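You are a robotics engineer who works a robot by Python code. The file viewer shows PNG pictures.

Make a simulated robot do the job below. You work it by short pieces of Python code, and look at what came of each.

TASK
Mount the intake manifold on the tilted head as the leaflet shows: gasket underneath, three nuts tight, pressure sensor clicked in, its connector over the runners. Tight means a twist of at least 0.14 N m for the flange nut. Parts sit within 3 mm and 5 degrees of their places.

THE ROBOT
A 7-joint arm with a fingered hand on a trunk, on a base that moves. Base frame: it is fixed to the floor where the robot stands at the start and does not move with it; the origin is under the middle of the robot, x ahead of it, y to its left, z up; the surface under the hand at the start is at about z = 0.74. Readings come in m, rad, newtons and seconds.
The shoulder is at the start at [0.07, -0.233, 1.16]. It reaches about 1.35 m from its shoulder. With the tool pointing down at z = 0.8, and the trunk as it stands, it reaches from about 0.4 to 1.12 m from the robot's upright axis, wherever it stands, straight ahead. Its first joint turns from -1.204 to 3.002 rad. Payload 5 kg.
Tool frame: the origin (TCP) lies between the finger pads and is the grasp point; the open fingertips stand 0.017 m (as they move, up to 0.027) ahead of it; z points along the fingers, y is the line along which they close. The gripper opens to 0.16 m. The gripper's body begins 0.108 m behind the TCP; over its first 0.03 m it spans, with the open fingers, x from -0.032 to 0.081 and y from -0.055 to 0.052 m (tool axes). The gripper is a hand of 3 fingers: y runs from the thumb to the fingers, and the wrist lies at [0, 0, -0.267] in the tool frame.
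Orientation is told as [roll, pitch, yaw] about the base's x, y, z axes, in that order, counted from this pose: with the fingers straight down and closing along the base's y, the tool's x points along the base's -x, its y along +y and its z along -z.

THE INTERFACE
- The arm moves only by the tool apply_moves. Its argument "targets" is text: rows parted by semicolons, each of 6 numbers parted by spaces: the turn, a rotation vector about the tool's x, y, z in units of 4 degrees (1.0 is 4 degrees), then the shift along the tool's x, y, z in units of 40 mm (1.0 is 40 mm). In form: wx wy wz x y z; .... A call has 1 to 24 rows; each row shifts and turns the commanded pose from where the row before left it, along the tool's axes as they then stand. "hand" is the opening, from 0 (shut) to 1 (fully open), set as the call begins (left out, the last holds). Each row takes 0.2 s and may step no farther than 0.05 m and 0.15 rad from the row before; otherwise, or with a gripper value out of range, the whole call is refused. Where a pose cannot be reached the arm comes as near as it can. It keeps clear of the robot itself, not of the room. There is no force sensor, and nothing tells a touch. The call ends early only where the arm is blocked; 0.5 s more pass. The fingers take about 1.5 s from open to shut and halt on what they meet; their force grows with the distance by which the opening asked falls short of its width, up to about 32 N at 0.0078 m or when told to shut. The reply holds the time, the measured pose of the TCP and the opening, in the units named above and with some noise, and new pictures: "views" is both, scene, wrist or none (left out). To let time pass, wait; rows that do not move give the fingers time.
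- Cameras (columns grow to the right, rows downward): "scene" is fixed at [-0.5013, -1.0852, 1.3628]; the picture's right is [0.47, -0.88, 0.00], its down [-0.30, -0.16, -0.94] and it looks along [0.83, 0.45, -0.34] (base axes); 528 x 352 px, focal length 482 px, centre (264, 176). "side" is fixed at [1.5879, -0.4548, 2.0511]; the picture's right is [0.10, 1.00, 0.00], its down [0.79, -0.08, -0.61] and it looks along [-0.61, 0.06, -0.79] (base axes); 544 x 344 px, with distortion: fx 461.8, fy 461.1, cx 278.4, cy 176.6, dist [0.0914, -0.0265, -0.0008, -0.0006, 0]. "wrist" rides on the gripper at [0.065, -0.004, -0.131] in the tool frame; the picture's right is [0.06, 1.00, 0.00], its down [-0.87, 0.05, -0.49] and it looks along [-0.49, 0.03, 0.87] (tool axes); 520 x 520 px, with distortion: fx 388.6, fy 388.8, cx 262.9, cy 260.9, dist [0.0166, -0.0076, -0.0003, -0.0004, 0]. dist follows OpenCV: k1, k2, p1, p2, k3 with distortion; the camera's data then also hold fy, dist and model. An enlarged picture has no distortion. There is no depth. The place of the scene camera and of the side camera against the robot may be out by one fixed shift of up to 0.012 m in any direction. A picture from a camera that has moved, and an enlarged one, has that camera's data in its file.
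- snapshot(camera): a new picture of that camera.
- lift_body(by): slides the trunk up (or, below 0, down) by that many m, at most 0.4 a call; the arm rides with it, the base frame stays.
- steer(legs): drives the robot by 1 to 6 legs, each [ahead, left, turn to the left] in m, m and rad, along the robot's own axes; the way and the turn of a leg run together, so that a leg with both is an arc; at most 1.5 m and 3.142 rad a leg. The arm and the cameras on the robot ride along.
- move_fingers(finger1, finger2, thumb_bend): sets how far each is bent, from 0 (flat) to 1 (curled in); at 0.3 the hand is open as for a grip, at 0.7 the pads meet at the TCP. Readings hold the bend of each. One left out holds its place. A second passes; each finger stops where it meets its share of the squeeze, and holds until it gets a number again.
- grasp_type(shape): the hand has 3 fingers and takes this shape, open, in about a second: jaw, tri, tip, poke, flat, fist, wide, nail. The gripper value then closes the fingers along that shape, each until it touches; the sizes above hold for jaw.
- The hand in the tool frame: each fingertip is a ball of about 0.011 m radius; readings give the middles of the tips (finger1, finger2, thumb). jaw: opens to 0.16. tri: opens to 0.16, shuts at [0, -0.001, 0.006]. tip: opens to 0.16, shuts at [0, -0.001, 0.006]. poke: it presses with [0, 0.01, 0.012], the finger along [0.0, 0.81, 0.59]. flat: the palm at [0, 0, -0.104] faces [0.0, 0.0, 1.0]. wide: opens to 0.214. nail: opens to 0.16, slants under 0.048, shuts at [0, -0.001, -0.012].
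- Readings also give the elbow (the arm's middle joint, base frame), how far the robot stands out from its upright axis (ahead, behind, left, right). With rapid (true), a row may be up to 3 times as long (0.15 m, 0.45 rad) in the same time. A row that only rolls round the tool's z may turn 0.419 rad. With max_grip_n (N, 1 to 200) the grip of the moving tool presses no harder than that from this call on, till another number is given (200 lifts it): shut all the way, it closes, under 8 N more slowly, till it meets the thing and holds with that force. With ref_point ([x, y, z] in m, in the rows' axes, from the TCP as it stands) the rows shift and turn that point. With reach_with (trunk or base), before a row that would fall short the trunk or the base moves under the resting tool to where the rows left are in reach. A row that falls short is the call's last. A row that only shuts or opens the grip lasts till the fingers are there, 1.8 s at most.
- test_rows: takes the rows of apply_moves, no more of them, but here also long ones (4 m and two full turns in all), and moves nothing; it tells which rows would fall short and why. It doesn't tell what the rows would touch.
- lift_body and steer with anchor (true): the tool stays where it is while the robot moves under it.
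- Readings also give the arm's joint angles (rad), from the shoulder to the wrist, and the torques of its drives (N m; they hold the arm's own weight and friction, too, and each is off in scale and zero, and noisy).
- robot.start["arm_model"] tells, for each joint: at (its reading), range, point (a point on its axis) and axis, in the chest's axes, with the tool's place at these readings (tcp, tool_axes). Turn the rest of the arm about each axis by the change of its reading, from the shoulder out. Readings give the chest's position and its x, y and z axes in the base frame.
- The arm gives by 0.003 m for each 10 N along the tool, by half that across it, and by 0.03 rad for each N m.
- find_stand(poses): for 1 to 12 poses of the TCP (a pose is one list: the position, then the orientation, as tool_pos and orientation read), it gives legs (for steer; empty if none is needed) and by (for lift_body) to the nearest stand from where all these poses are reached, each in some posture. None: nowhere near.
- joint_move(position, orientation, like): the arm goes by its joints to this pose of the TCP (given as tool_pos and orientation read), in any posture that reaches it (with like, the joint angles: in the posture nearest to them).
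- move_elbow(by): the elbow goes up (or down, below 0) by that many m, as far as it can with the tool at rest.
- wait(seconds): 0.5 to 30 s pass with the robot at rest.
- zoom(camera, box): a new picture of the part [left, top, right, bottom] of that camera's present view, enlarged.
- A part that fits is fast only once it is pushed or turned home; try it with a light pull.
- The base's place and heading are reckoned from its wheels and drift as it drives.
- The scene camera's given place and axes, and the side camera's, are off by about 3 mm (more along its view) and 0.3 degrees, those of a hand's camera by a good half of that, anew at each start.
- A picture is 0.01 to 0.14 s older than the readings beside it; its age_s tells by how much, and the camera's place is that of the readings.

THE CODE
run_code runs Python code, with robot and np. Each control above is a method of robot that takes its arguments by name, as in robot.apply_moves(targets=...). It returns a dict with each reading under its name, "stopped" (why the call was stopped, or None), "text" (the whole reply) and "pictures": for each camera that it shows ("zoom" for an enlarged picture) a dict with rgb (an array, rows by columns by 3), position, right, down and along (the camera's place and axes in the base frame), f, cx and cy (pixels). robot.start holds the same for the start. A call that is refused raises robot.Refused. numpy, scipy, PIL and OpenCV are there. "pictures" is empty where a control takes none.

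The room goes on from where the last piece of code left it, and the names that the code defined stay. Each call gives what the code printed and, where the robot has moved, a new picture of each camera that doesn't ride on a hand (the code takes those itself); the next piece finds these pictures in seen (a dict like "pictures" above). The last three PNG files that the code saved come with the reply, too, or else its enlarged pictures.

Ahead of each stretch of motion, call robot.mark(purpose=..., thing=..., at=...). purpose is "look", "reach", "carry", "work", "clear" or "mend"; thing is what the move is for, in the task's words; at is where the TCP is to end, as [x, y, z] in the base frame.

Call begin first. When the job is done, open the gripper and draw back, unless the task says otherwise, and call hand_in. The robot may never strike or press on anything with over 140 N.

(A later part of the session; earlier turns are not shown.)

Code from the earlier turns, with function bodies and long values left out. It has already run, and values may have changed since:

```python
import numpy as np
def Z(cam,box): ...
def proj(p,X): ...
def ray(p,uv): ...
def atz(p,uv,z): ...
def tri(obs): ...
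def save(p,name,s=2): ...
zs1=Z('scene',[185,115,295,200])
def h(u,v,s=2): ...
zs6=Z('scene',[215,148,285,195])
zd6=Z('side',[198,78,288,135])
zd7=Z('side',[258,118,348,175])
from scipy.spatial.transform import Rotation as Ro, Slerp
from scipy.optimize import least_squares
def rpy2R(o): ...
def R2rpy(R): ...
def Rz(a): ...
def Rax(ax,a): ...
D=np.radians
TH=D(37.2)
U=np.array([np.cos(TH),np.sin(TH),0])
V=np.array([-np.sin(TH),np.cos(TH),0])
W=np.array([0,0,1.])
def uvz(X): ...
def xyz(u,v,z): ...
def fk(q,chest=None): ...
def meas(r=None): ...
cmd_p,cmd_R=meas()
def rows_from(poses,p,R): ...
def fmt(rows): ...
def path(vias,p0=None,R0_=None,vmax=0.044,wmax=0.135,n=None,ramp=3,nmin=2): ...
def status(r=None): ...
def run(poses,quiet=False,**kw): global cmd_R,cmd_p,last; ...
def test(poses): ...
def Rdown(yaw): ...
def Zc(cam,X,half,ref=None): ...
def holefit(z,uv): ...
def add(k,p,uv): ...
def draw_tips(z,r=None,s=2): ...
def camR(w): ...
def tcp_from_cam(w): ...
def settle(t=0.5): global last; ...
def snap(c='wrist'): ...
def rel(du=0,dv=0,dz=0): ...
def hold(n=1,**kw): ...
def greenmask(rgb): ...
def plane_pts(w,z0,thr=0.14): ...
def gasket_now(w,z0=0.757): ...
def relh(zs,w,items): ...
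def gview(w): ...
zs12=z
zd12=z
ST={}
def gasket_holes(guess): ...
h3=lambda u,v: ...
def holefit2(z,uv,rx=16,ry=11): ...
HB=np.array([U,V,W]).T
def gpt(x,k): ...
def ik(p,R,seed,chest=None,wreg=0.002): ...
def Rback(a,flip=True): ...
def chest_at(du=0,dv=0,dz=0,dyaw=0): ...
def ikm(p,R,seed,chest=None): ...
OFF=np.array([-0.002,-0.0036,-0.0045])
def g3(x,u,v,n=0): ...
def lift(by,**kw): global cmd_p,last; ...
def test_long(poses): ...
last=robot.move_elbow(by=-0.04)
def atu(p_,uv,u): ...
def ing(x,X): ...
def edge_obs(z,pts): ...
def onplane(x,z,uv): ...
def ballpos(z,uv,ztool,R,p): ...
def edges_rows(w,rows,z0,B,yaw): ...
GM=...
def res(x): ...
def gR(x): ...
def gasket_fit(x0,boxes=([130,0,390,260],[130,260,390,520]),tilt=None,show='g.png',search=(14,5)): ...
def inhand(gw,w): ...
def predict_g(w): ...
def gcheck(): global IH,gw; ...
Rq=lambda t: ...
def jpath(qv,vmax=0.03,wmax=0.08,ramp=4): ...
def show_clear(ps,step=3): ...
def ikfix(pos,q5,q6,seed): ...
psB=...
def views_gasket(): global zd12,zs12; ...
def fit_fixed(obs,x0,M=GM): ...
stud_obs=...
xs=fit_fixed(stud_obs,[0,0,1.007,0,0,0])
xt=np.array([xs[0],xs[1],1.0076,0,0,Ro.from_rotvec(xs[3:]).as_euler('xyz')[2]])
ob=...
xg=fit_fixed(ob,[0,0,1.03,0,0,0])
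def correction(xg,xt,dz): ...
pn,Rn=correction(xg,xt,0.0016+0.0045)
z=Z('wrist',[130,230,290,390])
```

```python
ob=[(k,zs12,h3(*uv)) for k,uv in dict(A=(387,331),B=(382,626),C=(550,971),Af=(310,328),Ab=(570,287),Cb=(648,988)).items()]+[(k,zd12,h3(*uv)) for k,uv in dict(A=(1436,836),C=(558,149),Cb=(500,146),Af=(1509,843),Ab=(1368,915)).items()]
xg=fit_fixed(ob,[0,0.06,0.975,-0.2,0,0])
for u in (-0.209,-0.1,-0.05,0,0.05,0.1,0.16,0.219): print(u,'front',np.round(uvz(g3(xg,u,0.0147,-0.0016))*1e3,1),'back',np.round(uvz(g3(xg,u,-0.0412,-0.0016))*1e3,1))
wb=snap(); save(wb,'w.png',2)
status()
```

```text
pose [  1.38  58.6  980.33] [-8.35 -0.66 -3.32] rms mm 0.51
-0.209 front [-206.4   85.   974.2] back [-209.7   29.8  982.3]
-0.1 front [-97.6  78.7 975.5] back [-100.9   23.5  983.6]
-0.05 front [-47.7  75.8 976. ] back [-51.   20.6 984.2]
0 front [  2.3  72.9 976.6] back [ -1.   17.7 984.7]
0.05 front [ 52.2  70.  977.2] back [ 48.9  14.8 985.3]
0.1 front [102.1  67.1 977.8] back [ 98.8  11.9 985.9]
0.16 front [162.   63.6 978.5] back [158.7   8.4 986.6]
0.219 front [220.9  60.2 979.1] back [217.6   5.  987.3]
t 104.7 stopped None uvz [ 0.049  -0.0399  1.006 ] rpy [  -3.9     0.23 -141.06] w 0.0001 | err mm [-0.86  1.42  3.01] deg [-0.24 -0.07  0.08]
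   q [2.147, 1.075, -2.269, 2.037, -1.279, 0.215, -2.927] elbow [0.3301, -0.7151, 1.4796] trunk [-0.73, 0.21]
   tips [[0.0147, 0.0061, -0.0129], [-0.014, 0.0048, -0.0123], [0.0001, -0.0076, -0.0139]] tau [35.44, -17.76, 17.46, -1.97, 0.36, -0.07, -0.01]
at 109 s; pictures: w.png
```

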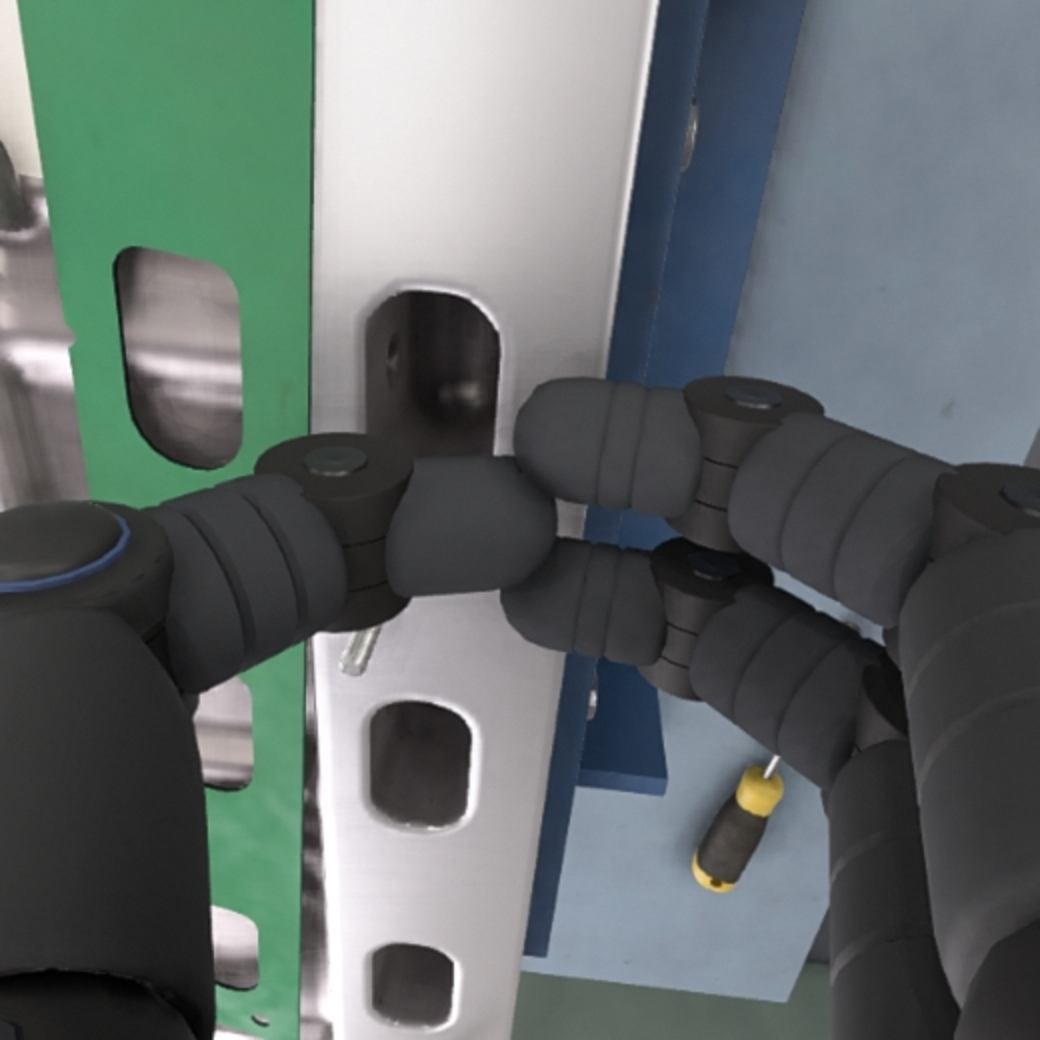

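```python
Rr=Rax(U,D(-8.7))@Rdown(TH+np.pi-D(1.0))
tg=xyz(0.031,0.0355,1.003)
robot.mark(purpose='mend',thing='gasket',at=[float(x) for x in xyz(0.031,0.0355,0.981)])
run(path([(xyz(0.04,-0.01,1.02),Rr),(xyz(0.033,0.03,1.016),Rr),(tg,Rr)],vmax=0.015,wmax=0.05),hand=0.055/0.16,max_grip_n=10); settle()
x0=xg.copy(); x0[:3]+=[-0.0018,-0.0057,-0.0048]
gw=gasket_fit(x0,search=(25,12,5)); wb=snap()
pc,Rc=tcp_from_cam(wb); print('tcp in g',np.round(ing(gw,pc)*1e3,1),np.degrees(Ro.from_matrix(gR(gw).T@Rc@np.diag([1,-1,-1])).as_rotvec()),'cam tcp',uvz(pc))
zs16=Zc('scene',xyz(0.0,0.04,0.99),29); save(zs16,'a.png',3); save(wb,'w.png',2)
```

```text
t 111.4 stopped None uvz [0.0294 0.0362 1.0058] rpy [   8.65   -0.06 -143.81] w 0.055 | err mm [-1.58  0.7   2.8 ] deg [-0.09  0.2  -0.02]
   q [2.173, 0.998, -2.274, 2.32, -1.319, -0.021, -2.55] elbow [0.353, -0.6875, 1.5057] trunk [-0.73, 0.21]
   tips [[0.0146, 0.0377, -0.0063], [-0.015, 0.0384, -0.0061], [-0.0001, -0.0389, -0.007]] tau [32.73, -14.36, 14.41, -2.09, -0.06, -0.2, 0.18]
fit n 149 med 0.146 B [ -0.5  52.1 976.8] rot [-9.1  -0.69 -3.49]
tcp in g [ 31.4 -18.6  25.3] [0.5189 0.2783 2.5546] cam tcp [0.0296 0.0359 1.0051]
at 112 s; pictures: scene, side, g.png, a.png, w.png
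```

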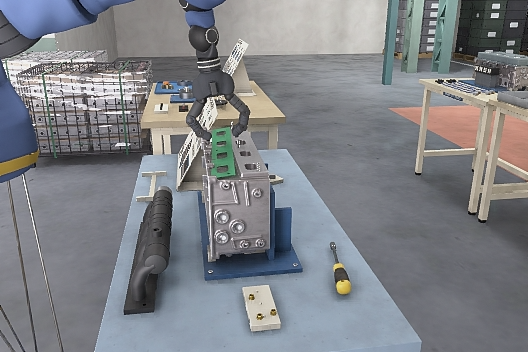

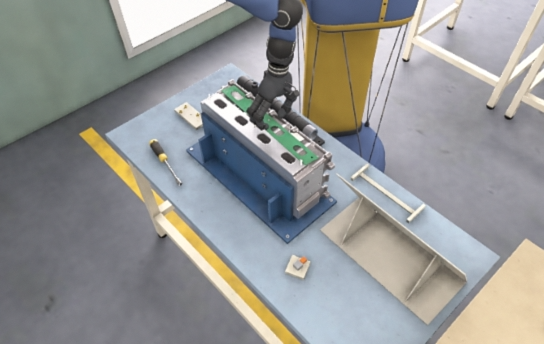

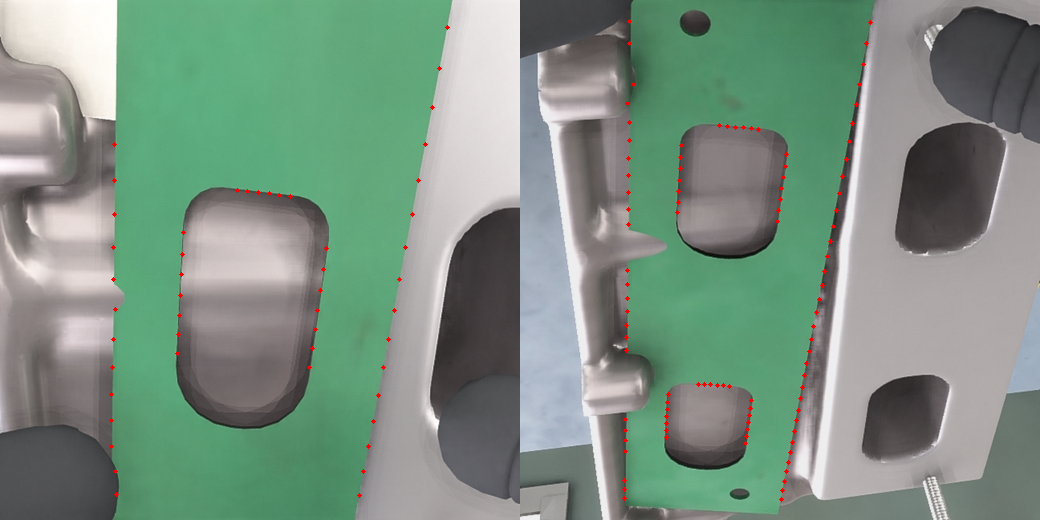

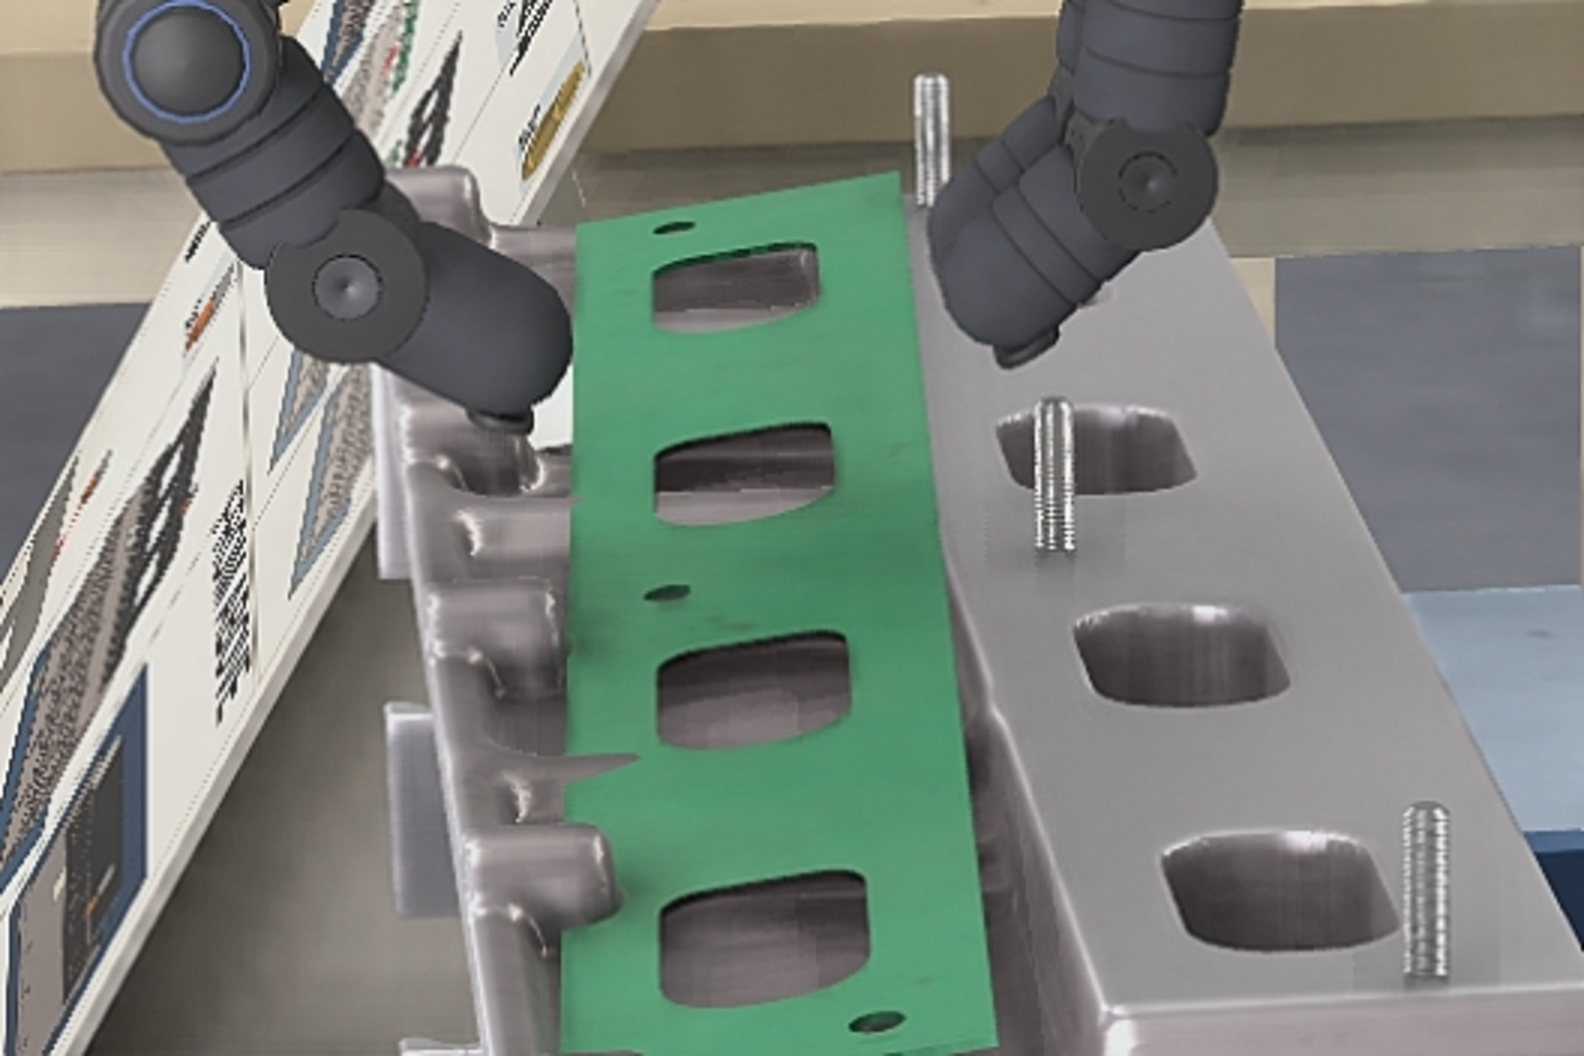

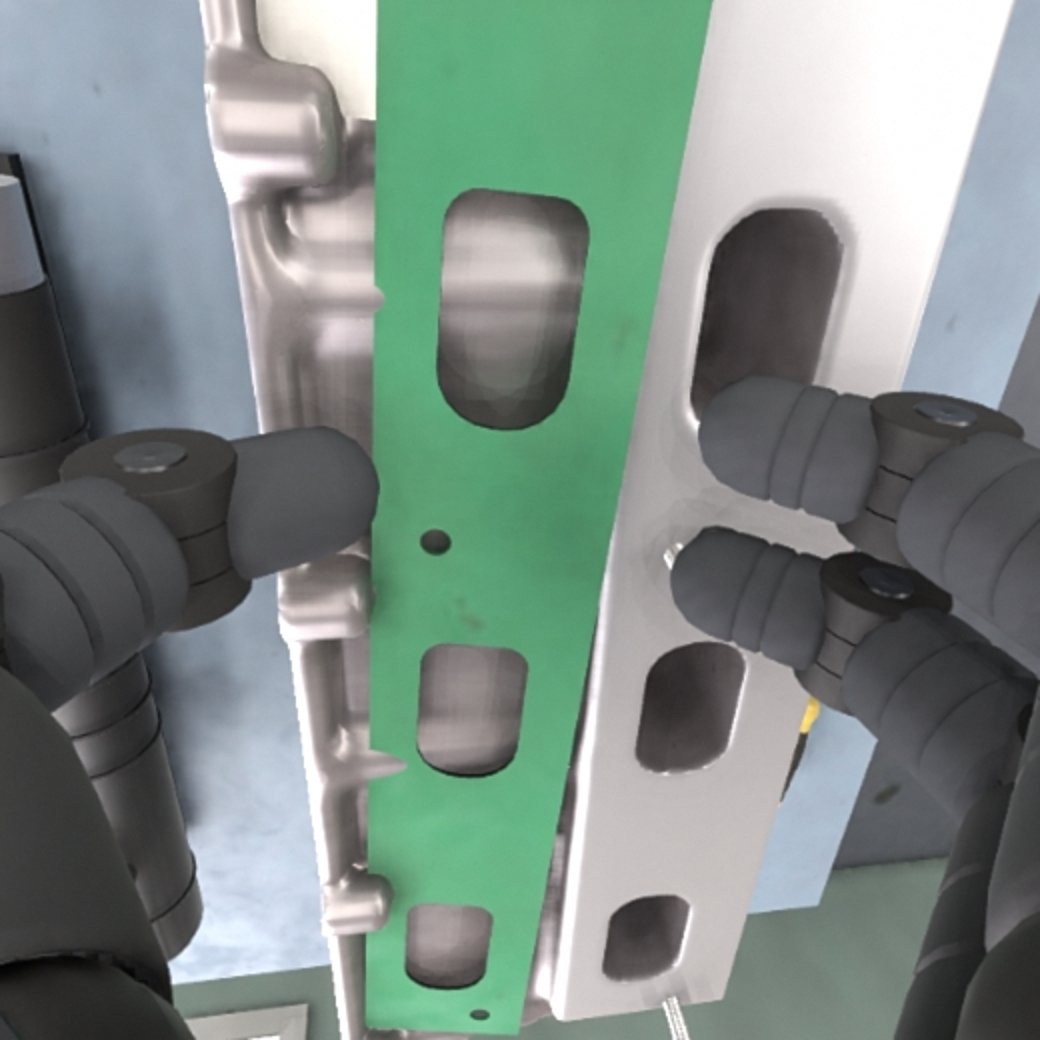

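```python
Gr=gR(gw)
run(path([(cmd_p+Gr@np.array([0.001,0.0028,-0.012]),cmd_R),(cmd_p+Gr@np.array([0.001,0.0028,-0.0245]),cmd_R)],vmax=0.007)); settle()
def gstate(search=(14,5)):
    global gw,wb
    gw=gasket_fit(gw,search=search); wb=snap()
    pc,Rc=tcp_from_cam(wb); print('tcp in g',np.round(ing(gw,pc)*1e3,1),np.round(np.degrees(Ro.from_matrix(gR(gw).T@Rc@np.diag([1,-1,-1])).as_rotvec()),2),'cam tcp',uvz(pc))
gstate()
zs16=Zc('scene',xyz(0.0,0.04,0.99),29); save(zs16,'a.png',3); save(Z('wrist',[130,130,410,410]),'w.png',2)
```

```text
t 113.7 stopped None uvz [0.0306 0.0374 0.9844] rpy [   8.08    0.06 -143.87] w 0.0546 | err mm [-1.62  3.12  6.02] deg [ 0.45  0.44 -0.08]
   q [2.128, 1.002, -2.278, 2.304, -1.293, -0.051, -2.562] elbow [0.3618, -0.6906, 1.4905] trunk [-0.73, 0.21]
   tips [[0.0146, 0.0377, -0.0063], [-0.015, 0.0384, -0.0061], [0.0001, -0.0373, -0.009]] tau [27.25, -13.8, 12.04, -0.44, 0.42, -0.08, 0.07]
fit n 133 med 0.083 B [ -0.5  51.8 976.4] rot [-8.71 -0.75 -3.42]
tcp in g [ 32.  -15.3   3.5] [0.8  0.25 2.46] cam tcp [0.0304 0.0352 0.9825]
at 114 s; pictures: scene, side, g.png, a.png, w.png
```

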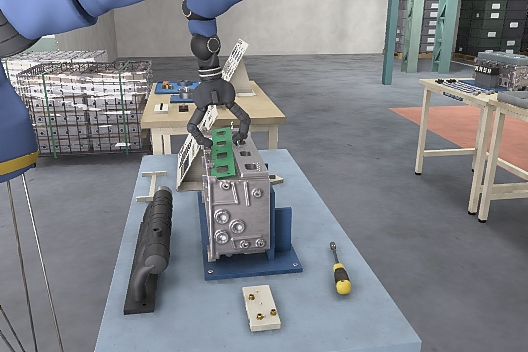

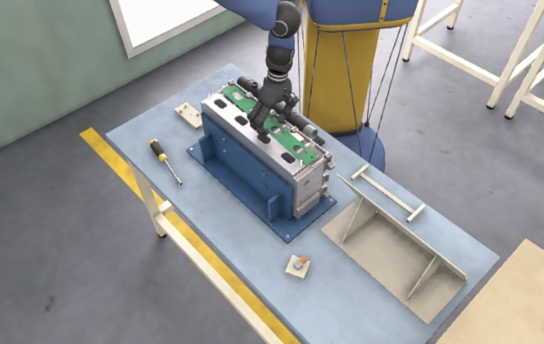

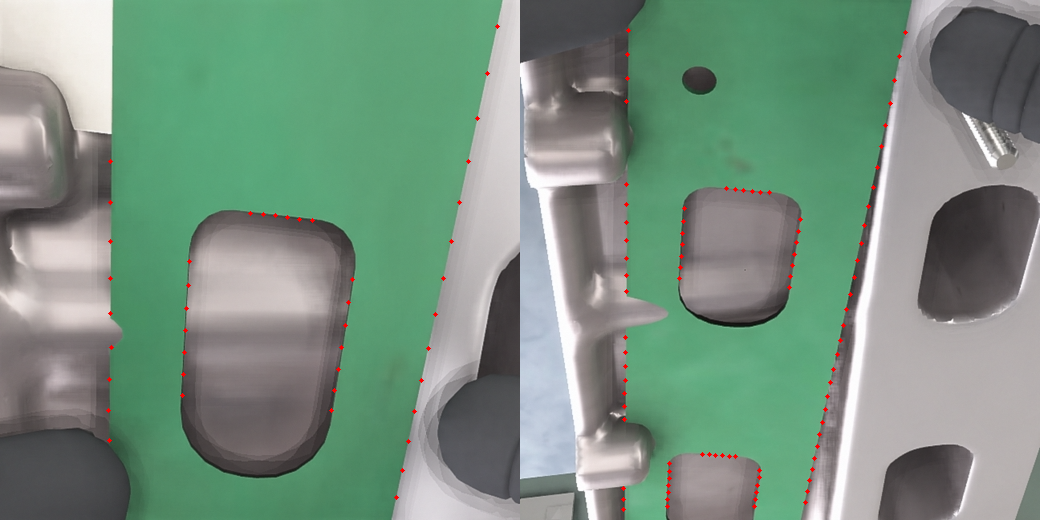

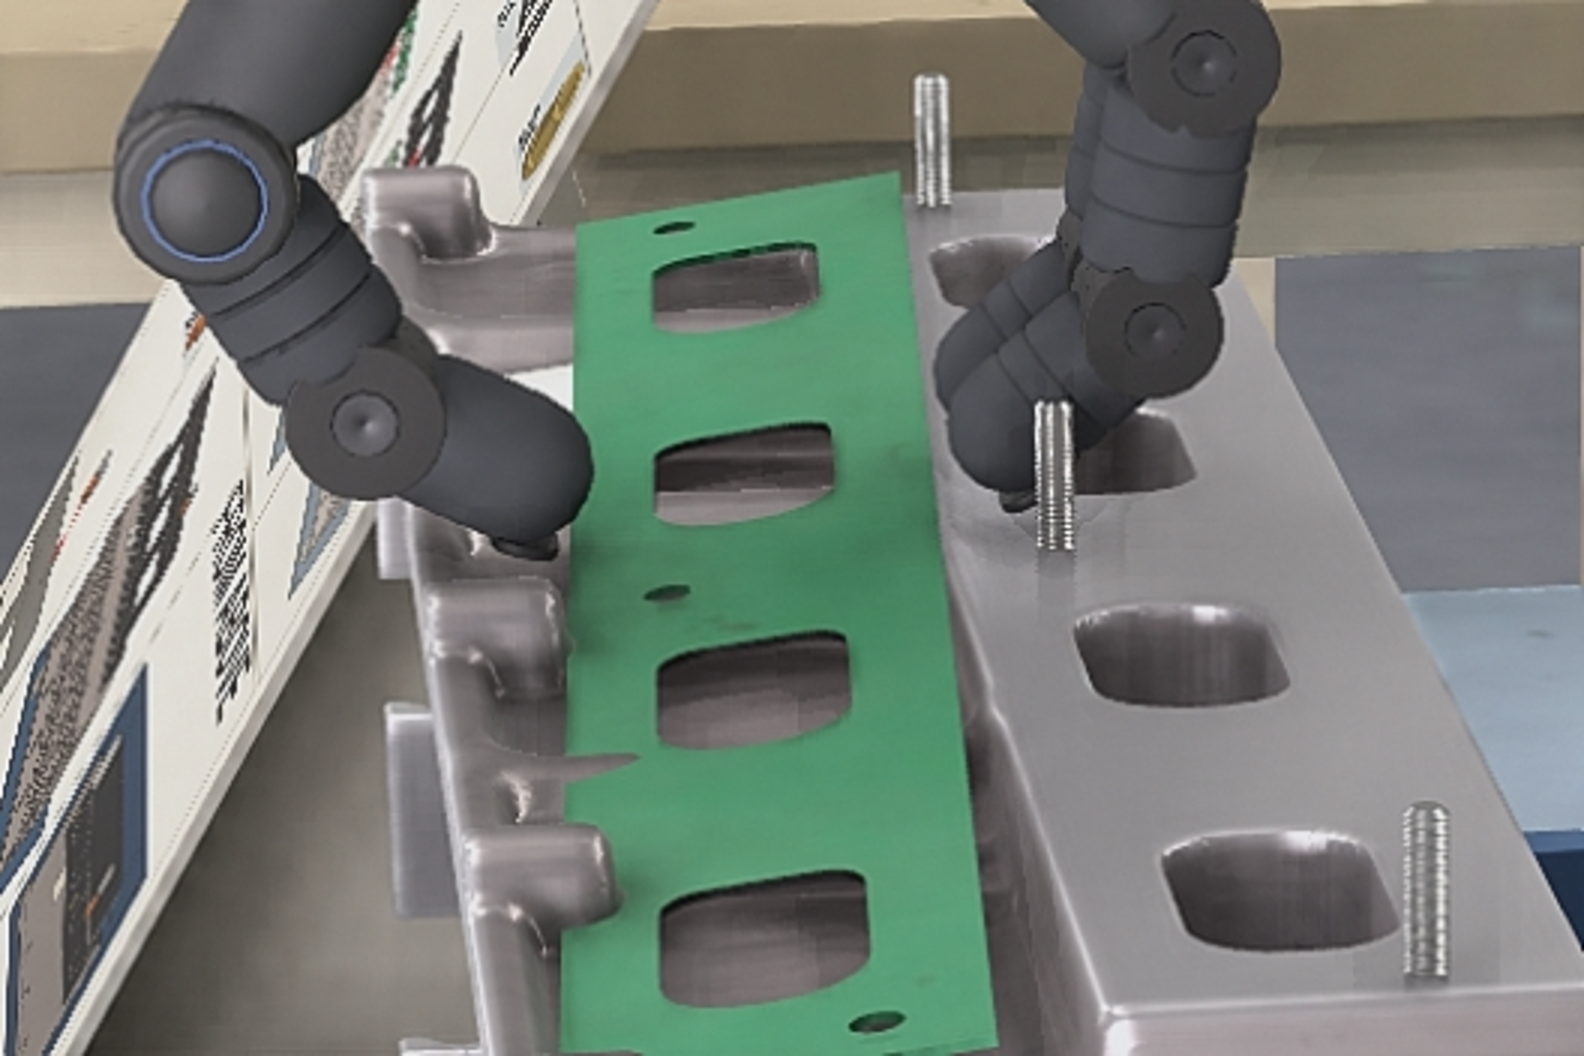

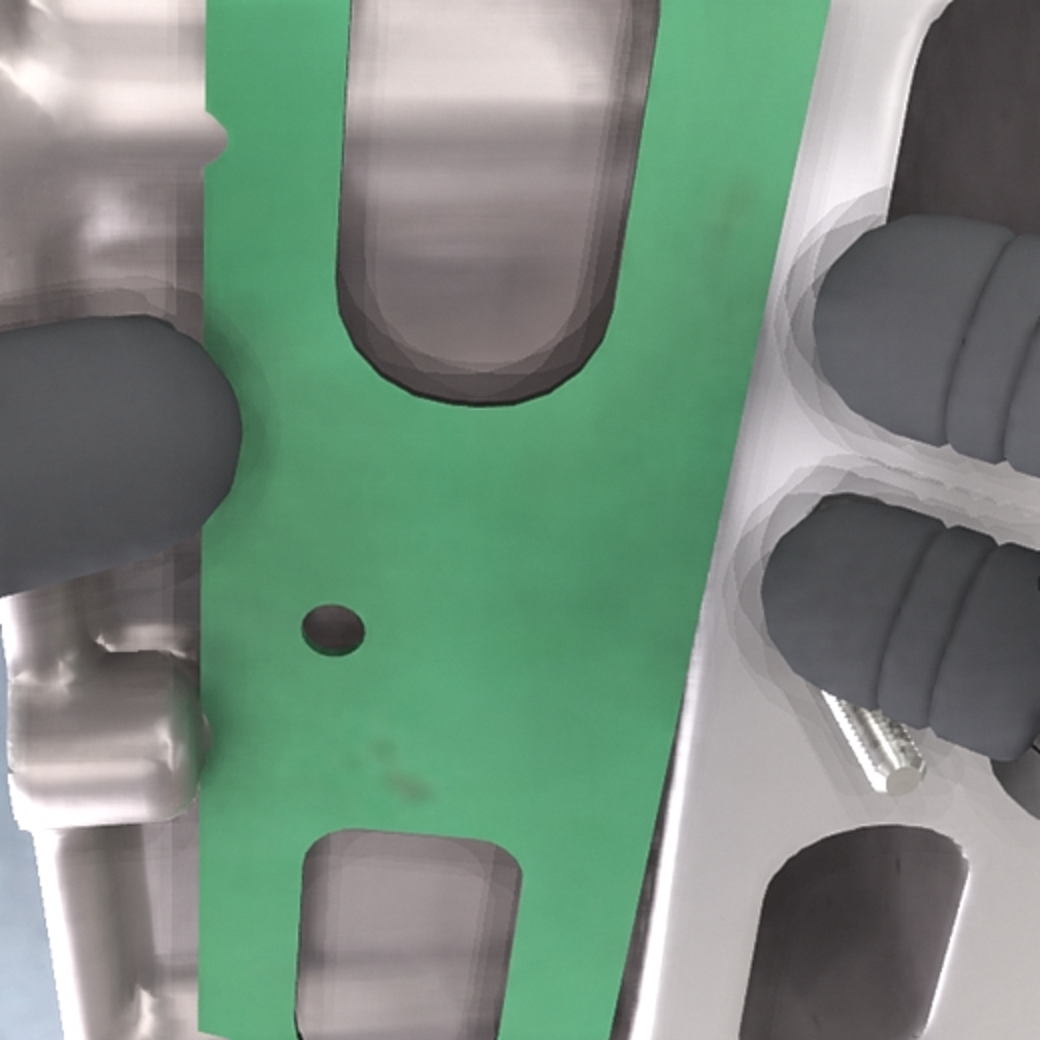

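```python
Gr=gR(gw); sv=Gr[:,1]
run(path([(cmd_p+0.001*W-0.003*V,cmd_R),(cmd_p+0.0025*W-0.0135*V,cmd_R)],vmax=0.004)); settle()
gw[1]-=0.009; gw[5]+=D(2)
gstate(search=(30,14,5))
zs16=Zc('scene',xyz(0.0,0.04,0.99),29); save(zs16,'a.png',3); save(Z('wrist',[130,130,410,410]),'w.png',2)
```

```text
t 116.0 stopped None uvz [0.0321 0.0249 0.9852] rpy [   8.08    0.06 -143.76] w 0.0554 | err mm [-0.11  4.05  4.32] deg [0.44 0.44 0.03]
   q [2.136, 1.011, -2.288, 2.281, -1.292, -0.045, -2.597] elbow [0.3574, -0.6948, 1.4899] trunk [-0.73, 0.21]
   tips [[0.0146, 0.0377, -0.0063], [-0.015, 0.0384, -0.0061], [-0.0002, -0.0445, -0.0071]] tau [30.14, -13.73, 12.65, -4.32, -1.46, -1.96, -0.11]
fit n 105 med 0.084 B [ -0.8  51.4 975.8] rot [-10.84  -0.67  -3.39]
tcp in g [ 33.5 -25.9   2.1] [2.82 0.2  2.46] cam tcp [0.0311 0.0244 0.9832]
at 116 s; pictures: scene, side, g.png, a.png, w.png
```

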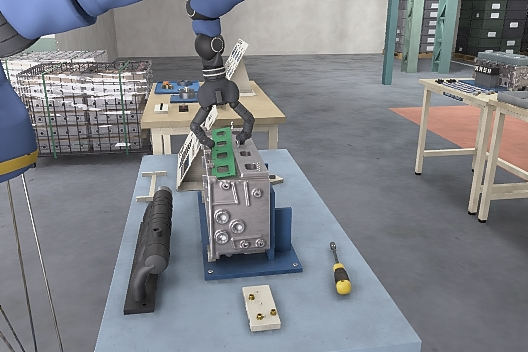

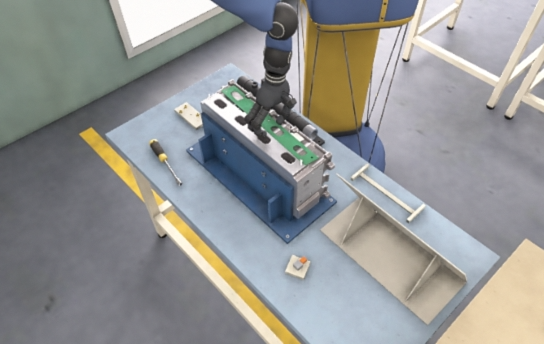

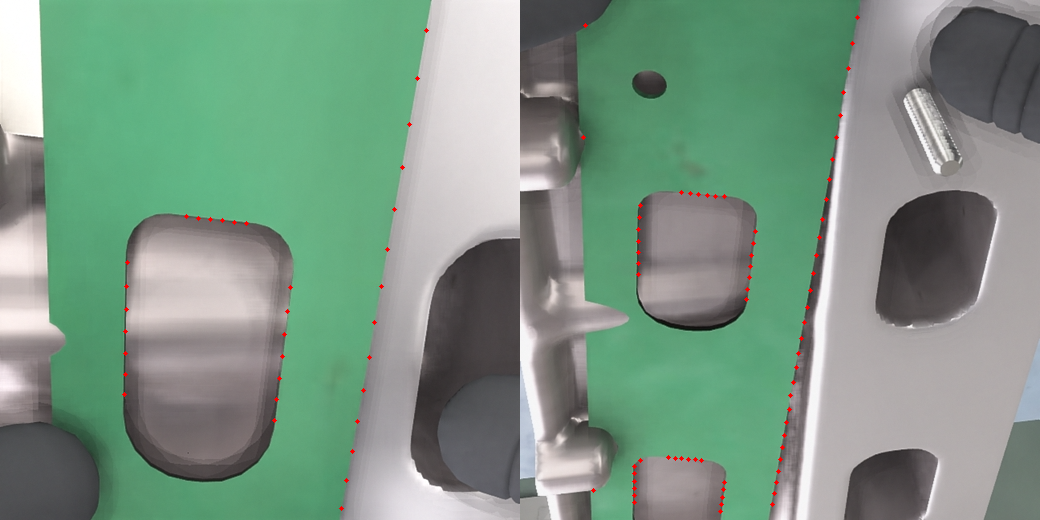

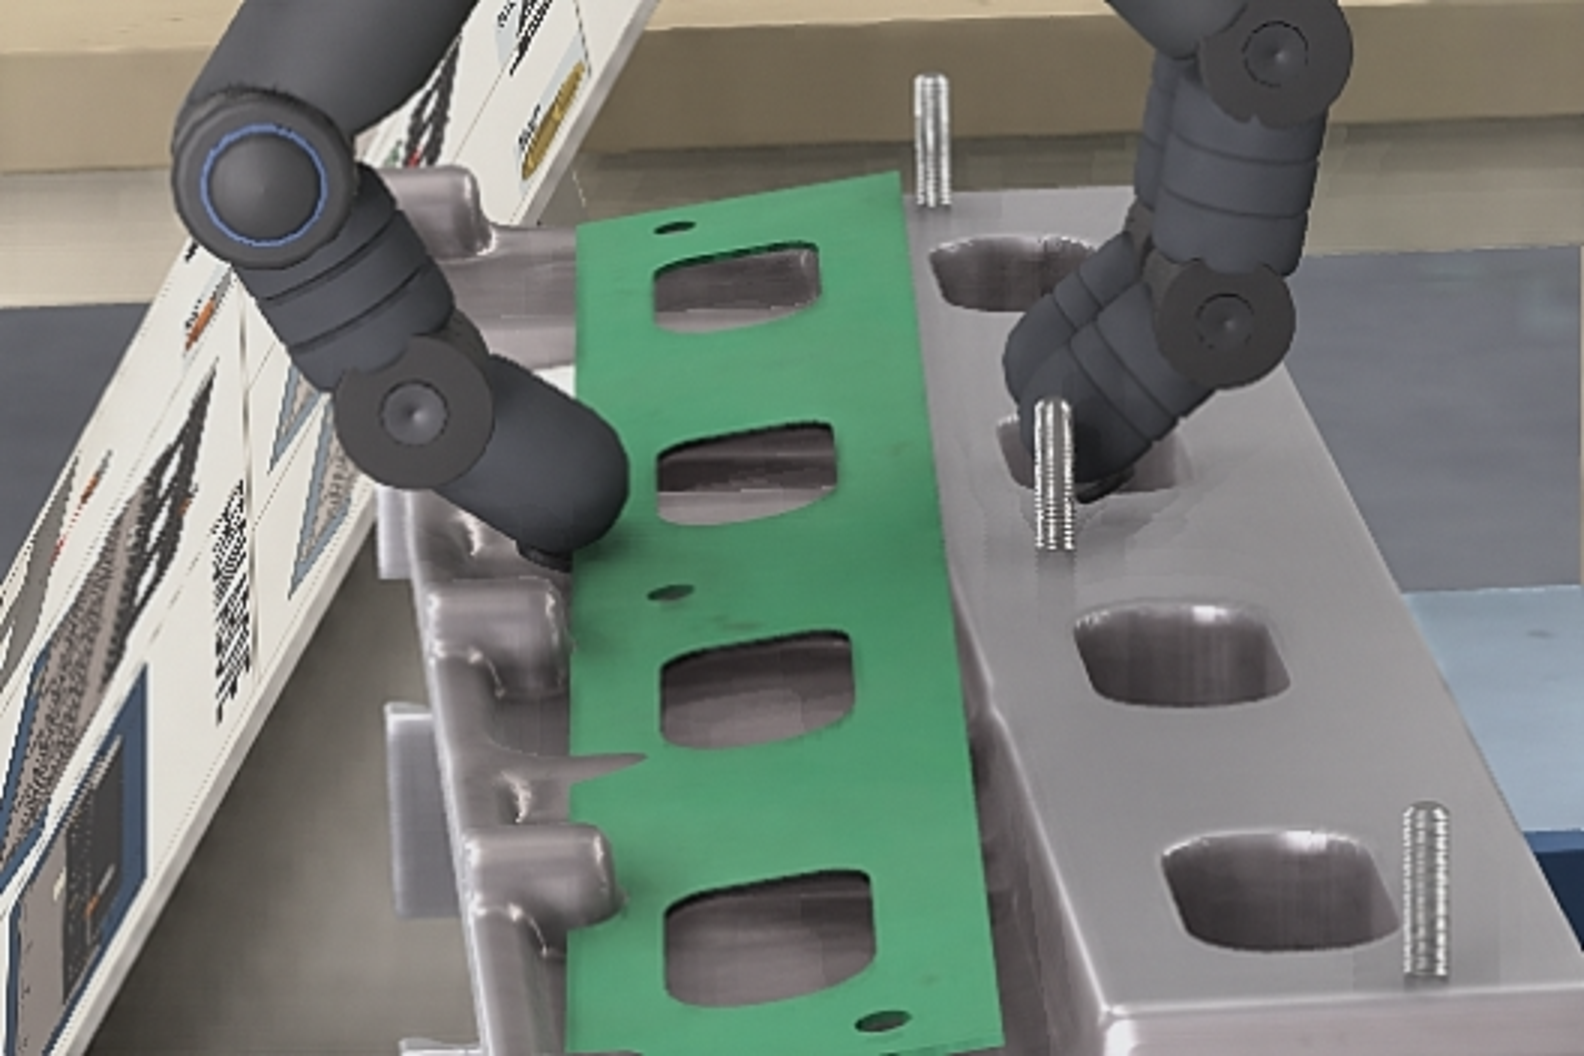

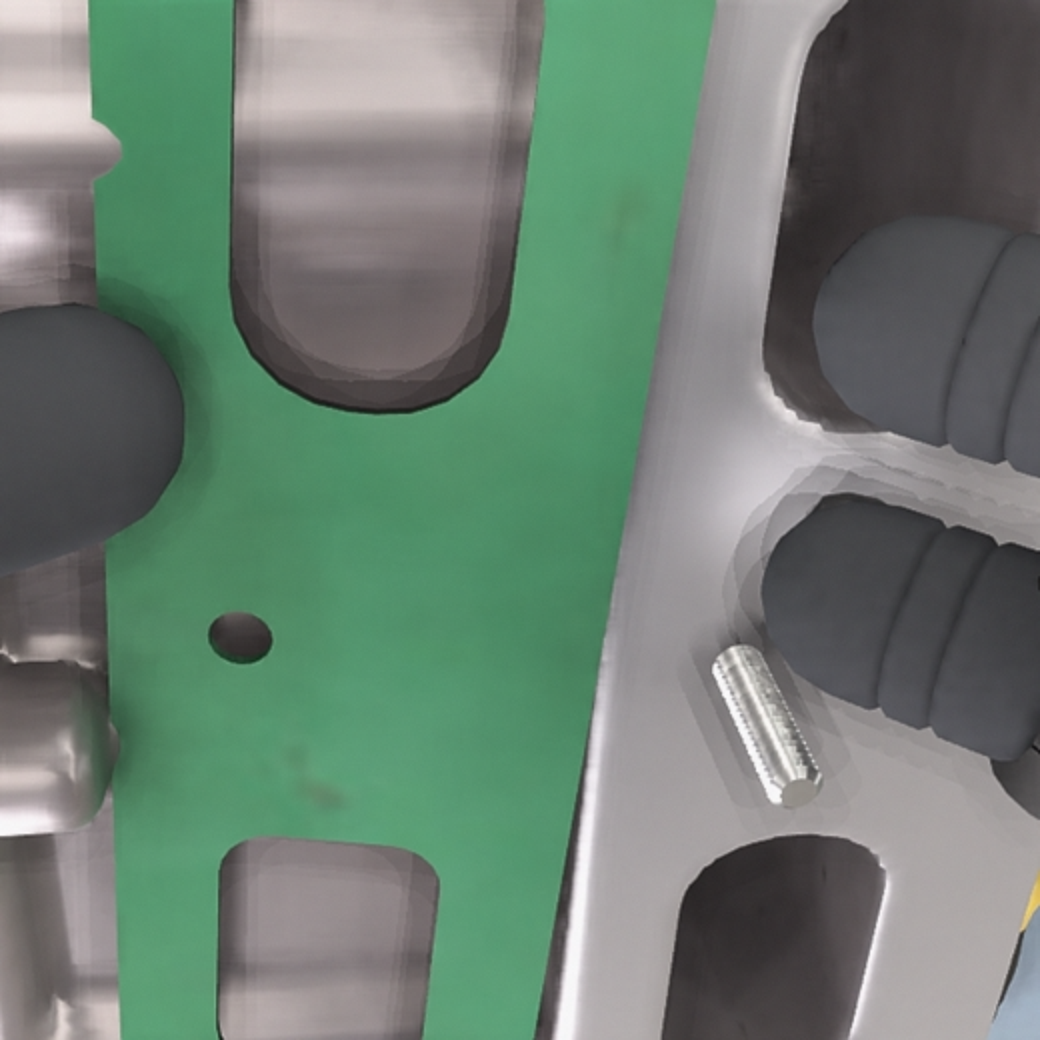

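```python
Gr=HB@Rax([1,0,0],D(-8.7))
run(path([(cmd_p+Gr@np.array([0,0.007,-0.001]),cmd_R),(cmd_p+Gr@np.array([0,0.0115,-0.0045]),cmd_R)],vmax=0.004),hand=0.0495/0.16); settle()
gw[3]=D(-9); gstate(search=(20,10,5))
zs16=Zc('scene',xyz(0.0,0.04,0.99),29); save(zs16,'a.png',3); save(Z('wrist',[130,130,410,410]),'w.png',2)
```

```text
t 119.0 stopped None uvz [0.0323 0.0325 0.9817] rpy [   5.5    -0.17 -143.98] w 0.0508 | err mm [0.06 1.03 7.01] deg [ 2.39  2.15 -0.2 ]
   q [2.126, 1.019, -2.279, 2.276, -1.276, -0.014, -2.606] elbow [0.3534, -0.698, 1.4864] trunk [-0.73, 0.21]
   tips [[0.0156, 0.0348, -0.011], [-0.0151, 0.0347, -0.0112], [-0.0005, -0.0368, -0.0085]] tau [28.04, -17.28, 12.66, 2.09, 1.63, 0.09, 0.08]
fit n 126 med 0.084 B [  0.9  51.  978.2] rot [-8.4  -0.61 -3.41]
tcp in g [ 33.  -17.8  -0.5] [2.97 0.33 2.41] cam tcp [0.0327 0.0313 0.9807]
at 120 s; pictures: scene, side, g.png, a.png, w.png
```

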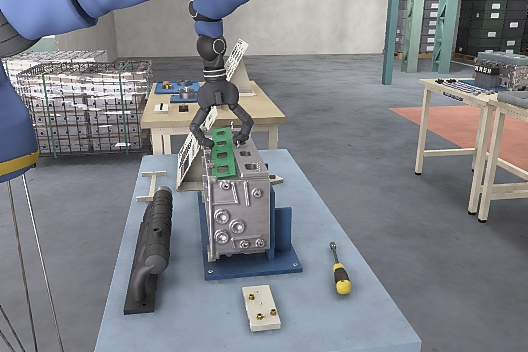

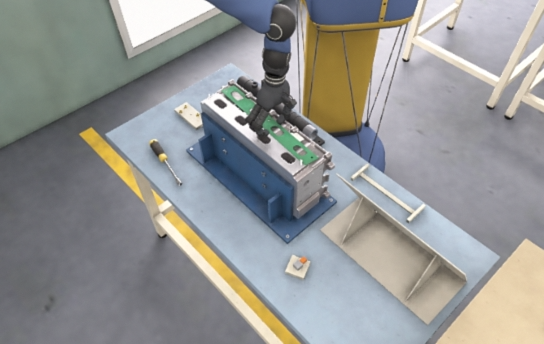

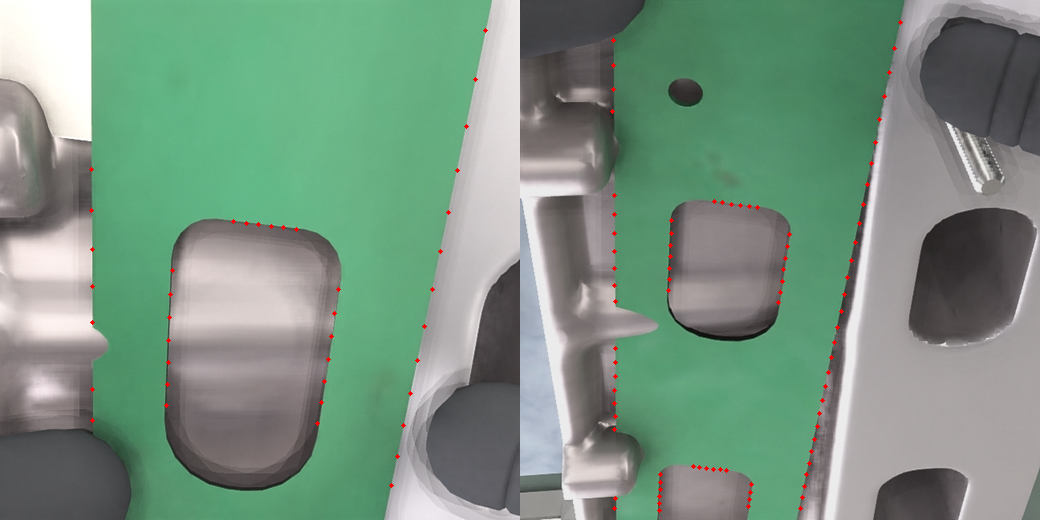

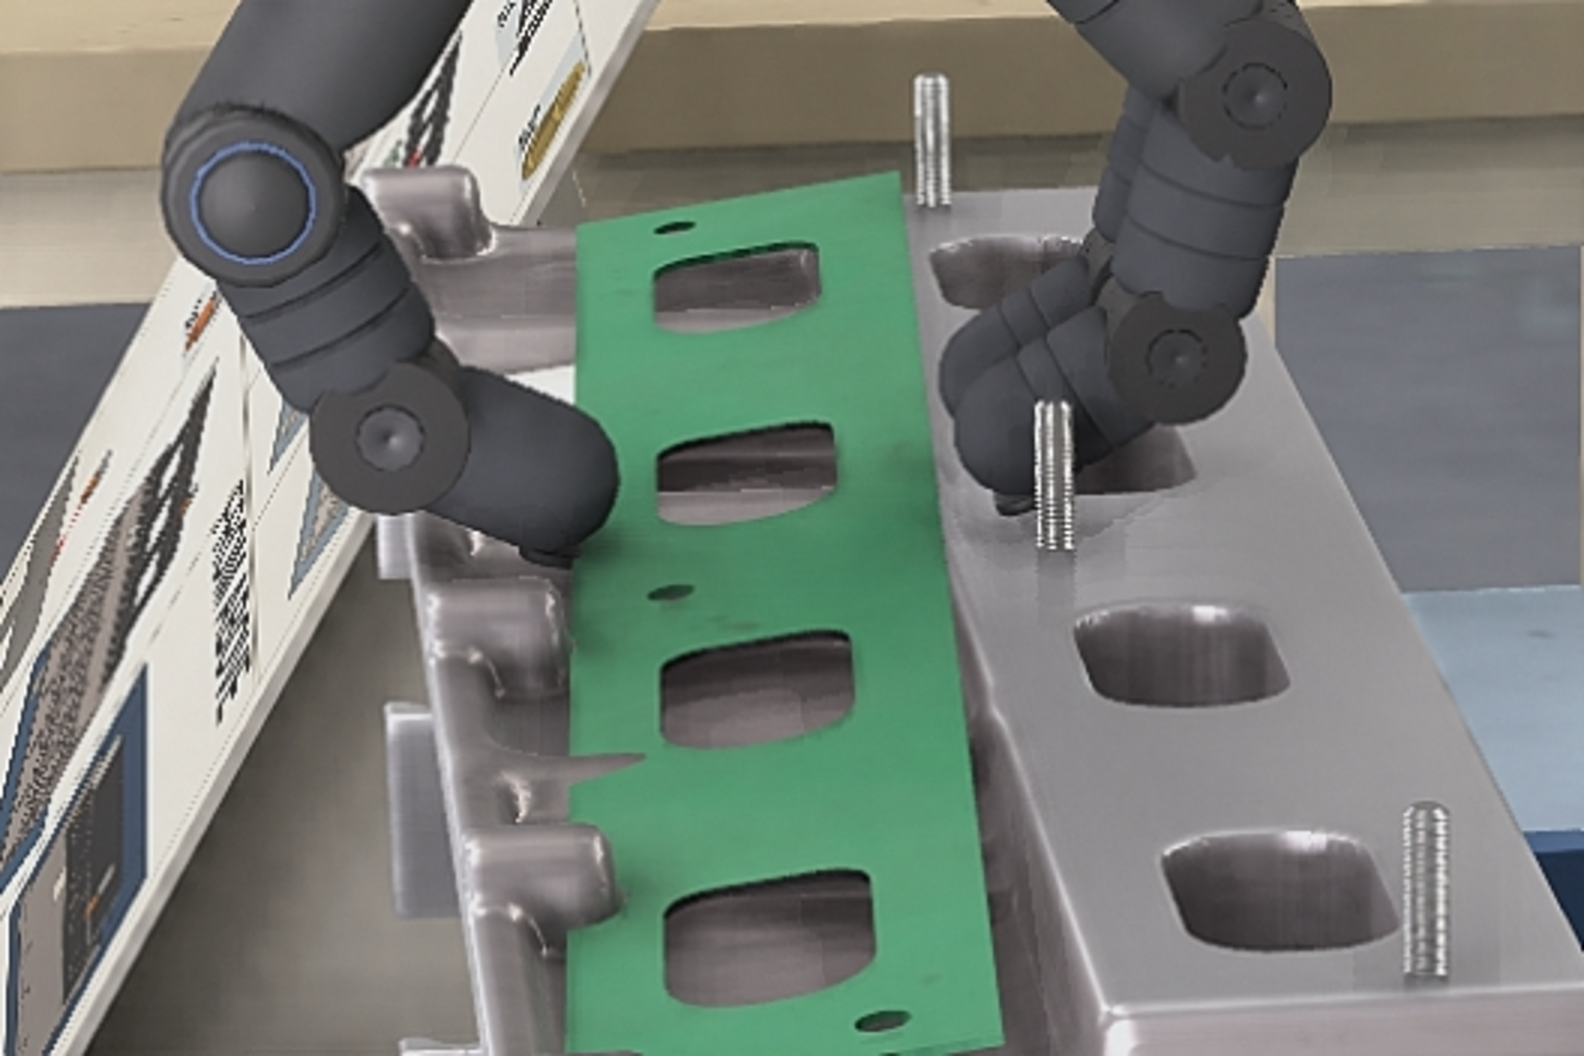

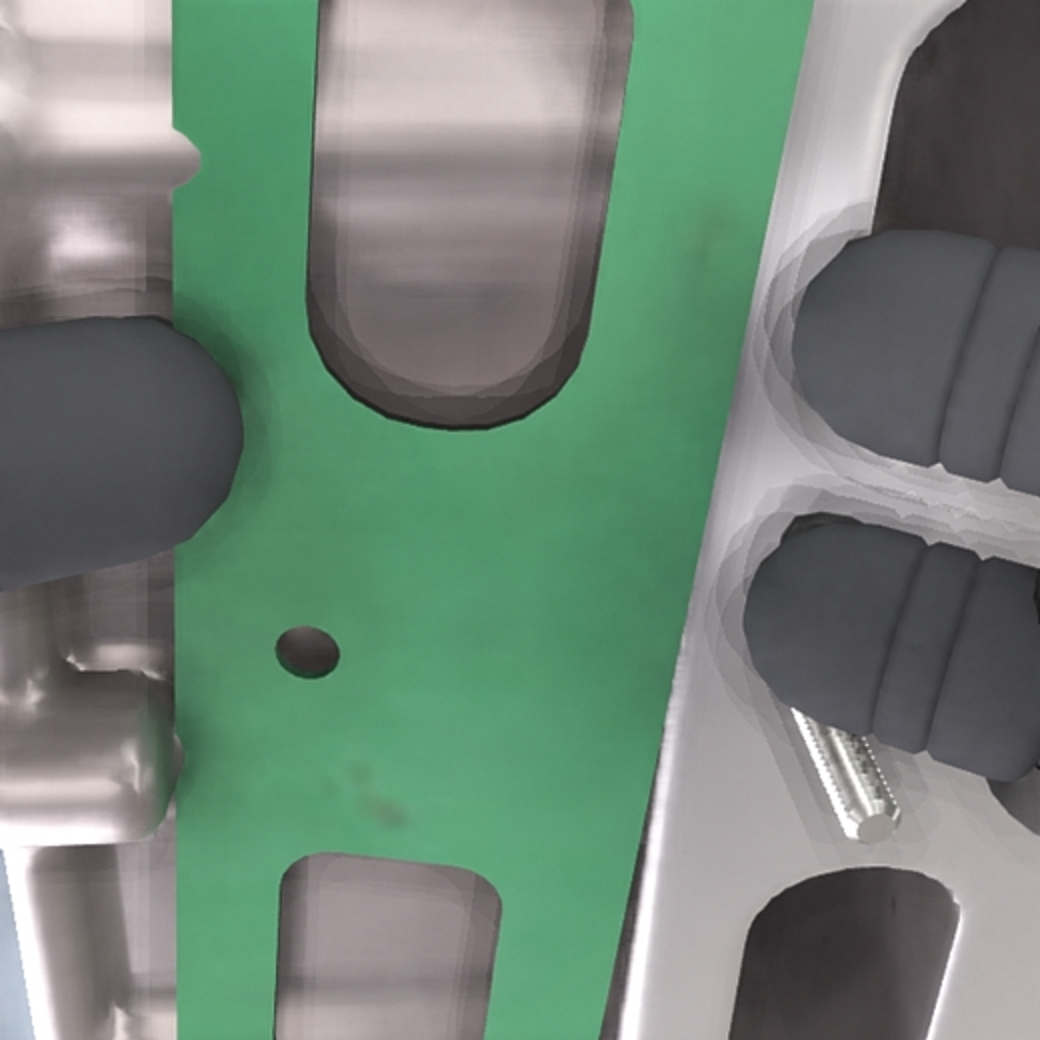

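```python
import inspect
print(last.keys())
print(cmd_p, cmd_R)
print(gw)
status()
w=snap('wrist'); save(w,'a.png',2)
s=snap('scene'); save(s,'b.png',2)
d=snap('side'); save(d,'c.png',2)
```

```text
dict_keys(['stopped', 'text', 'clock', 'tool_pos', 'orientation', 'width', 'shape', 'bend', 'fingertips', 'joint angles', 'joint torques', 'elbow', 'trunk travel left (down, up)', 'robot x, y, heading', 'stands out', 'chest position', 'chest axes', 'pictures'])
[ 0.5786 -0.3843  0.9747] [[ 0.8068  0.5837  0.0915]
 [ 0.5908 -0.7978 -0.1205]
 [ 0.0026  0.1512 -0.9885]]
[ 0.0009  0.051   0.9782 -0.1469 -0.0062 -0.0603]
t 119.5 stopped None uvz [0.0323 0.0326 0.982 ] rpy [   5.39   -0.06 -143.98] w 0.0507 | err mm [0.12 1.11 7.31] deg [ 2.55  2.12 -0.19]
   q [2.126, 1.019, -2.279, 2.276, -1.276, -0.012, -2.608] elbow [0.3521, -0.6958, 1.4889] trunk [-0.73, 0.21]
   tips [[0.0156, 0.0348, -0.011], [-0.0151, 0.0347, -0.0112], [-0.0005, -0.0368, -0.0085]] tau [27.33, -17.16, 12.02, 3.43, 1.71, -0.1, 0.25]
at 120 s; pictures: a.png, b.png, c.png
```

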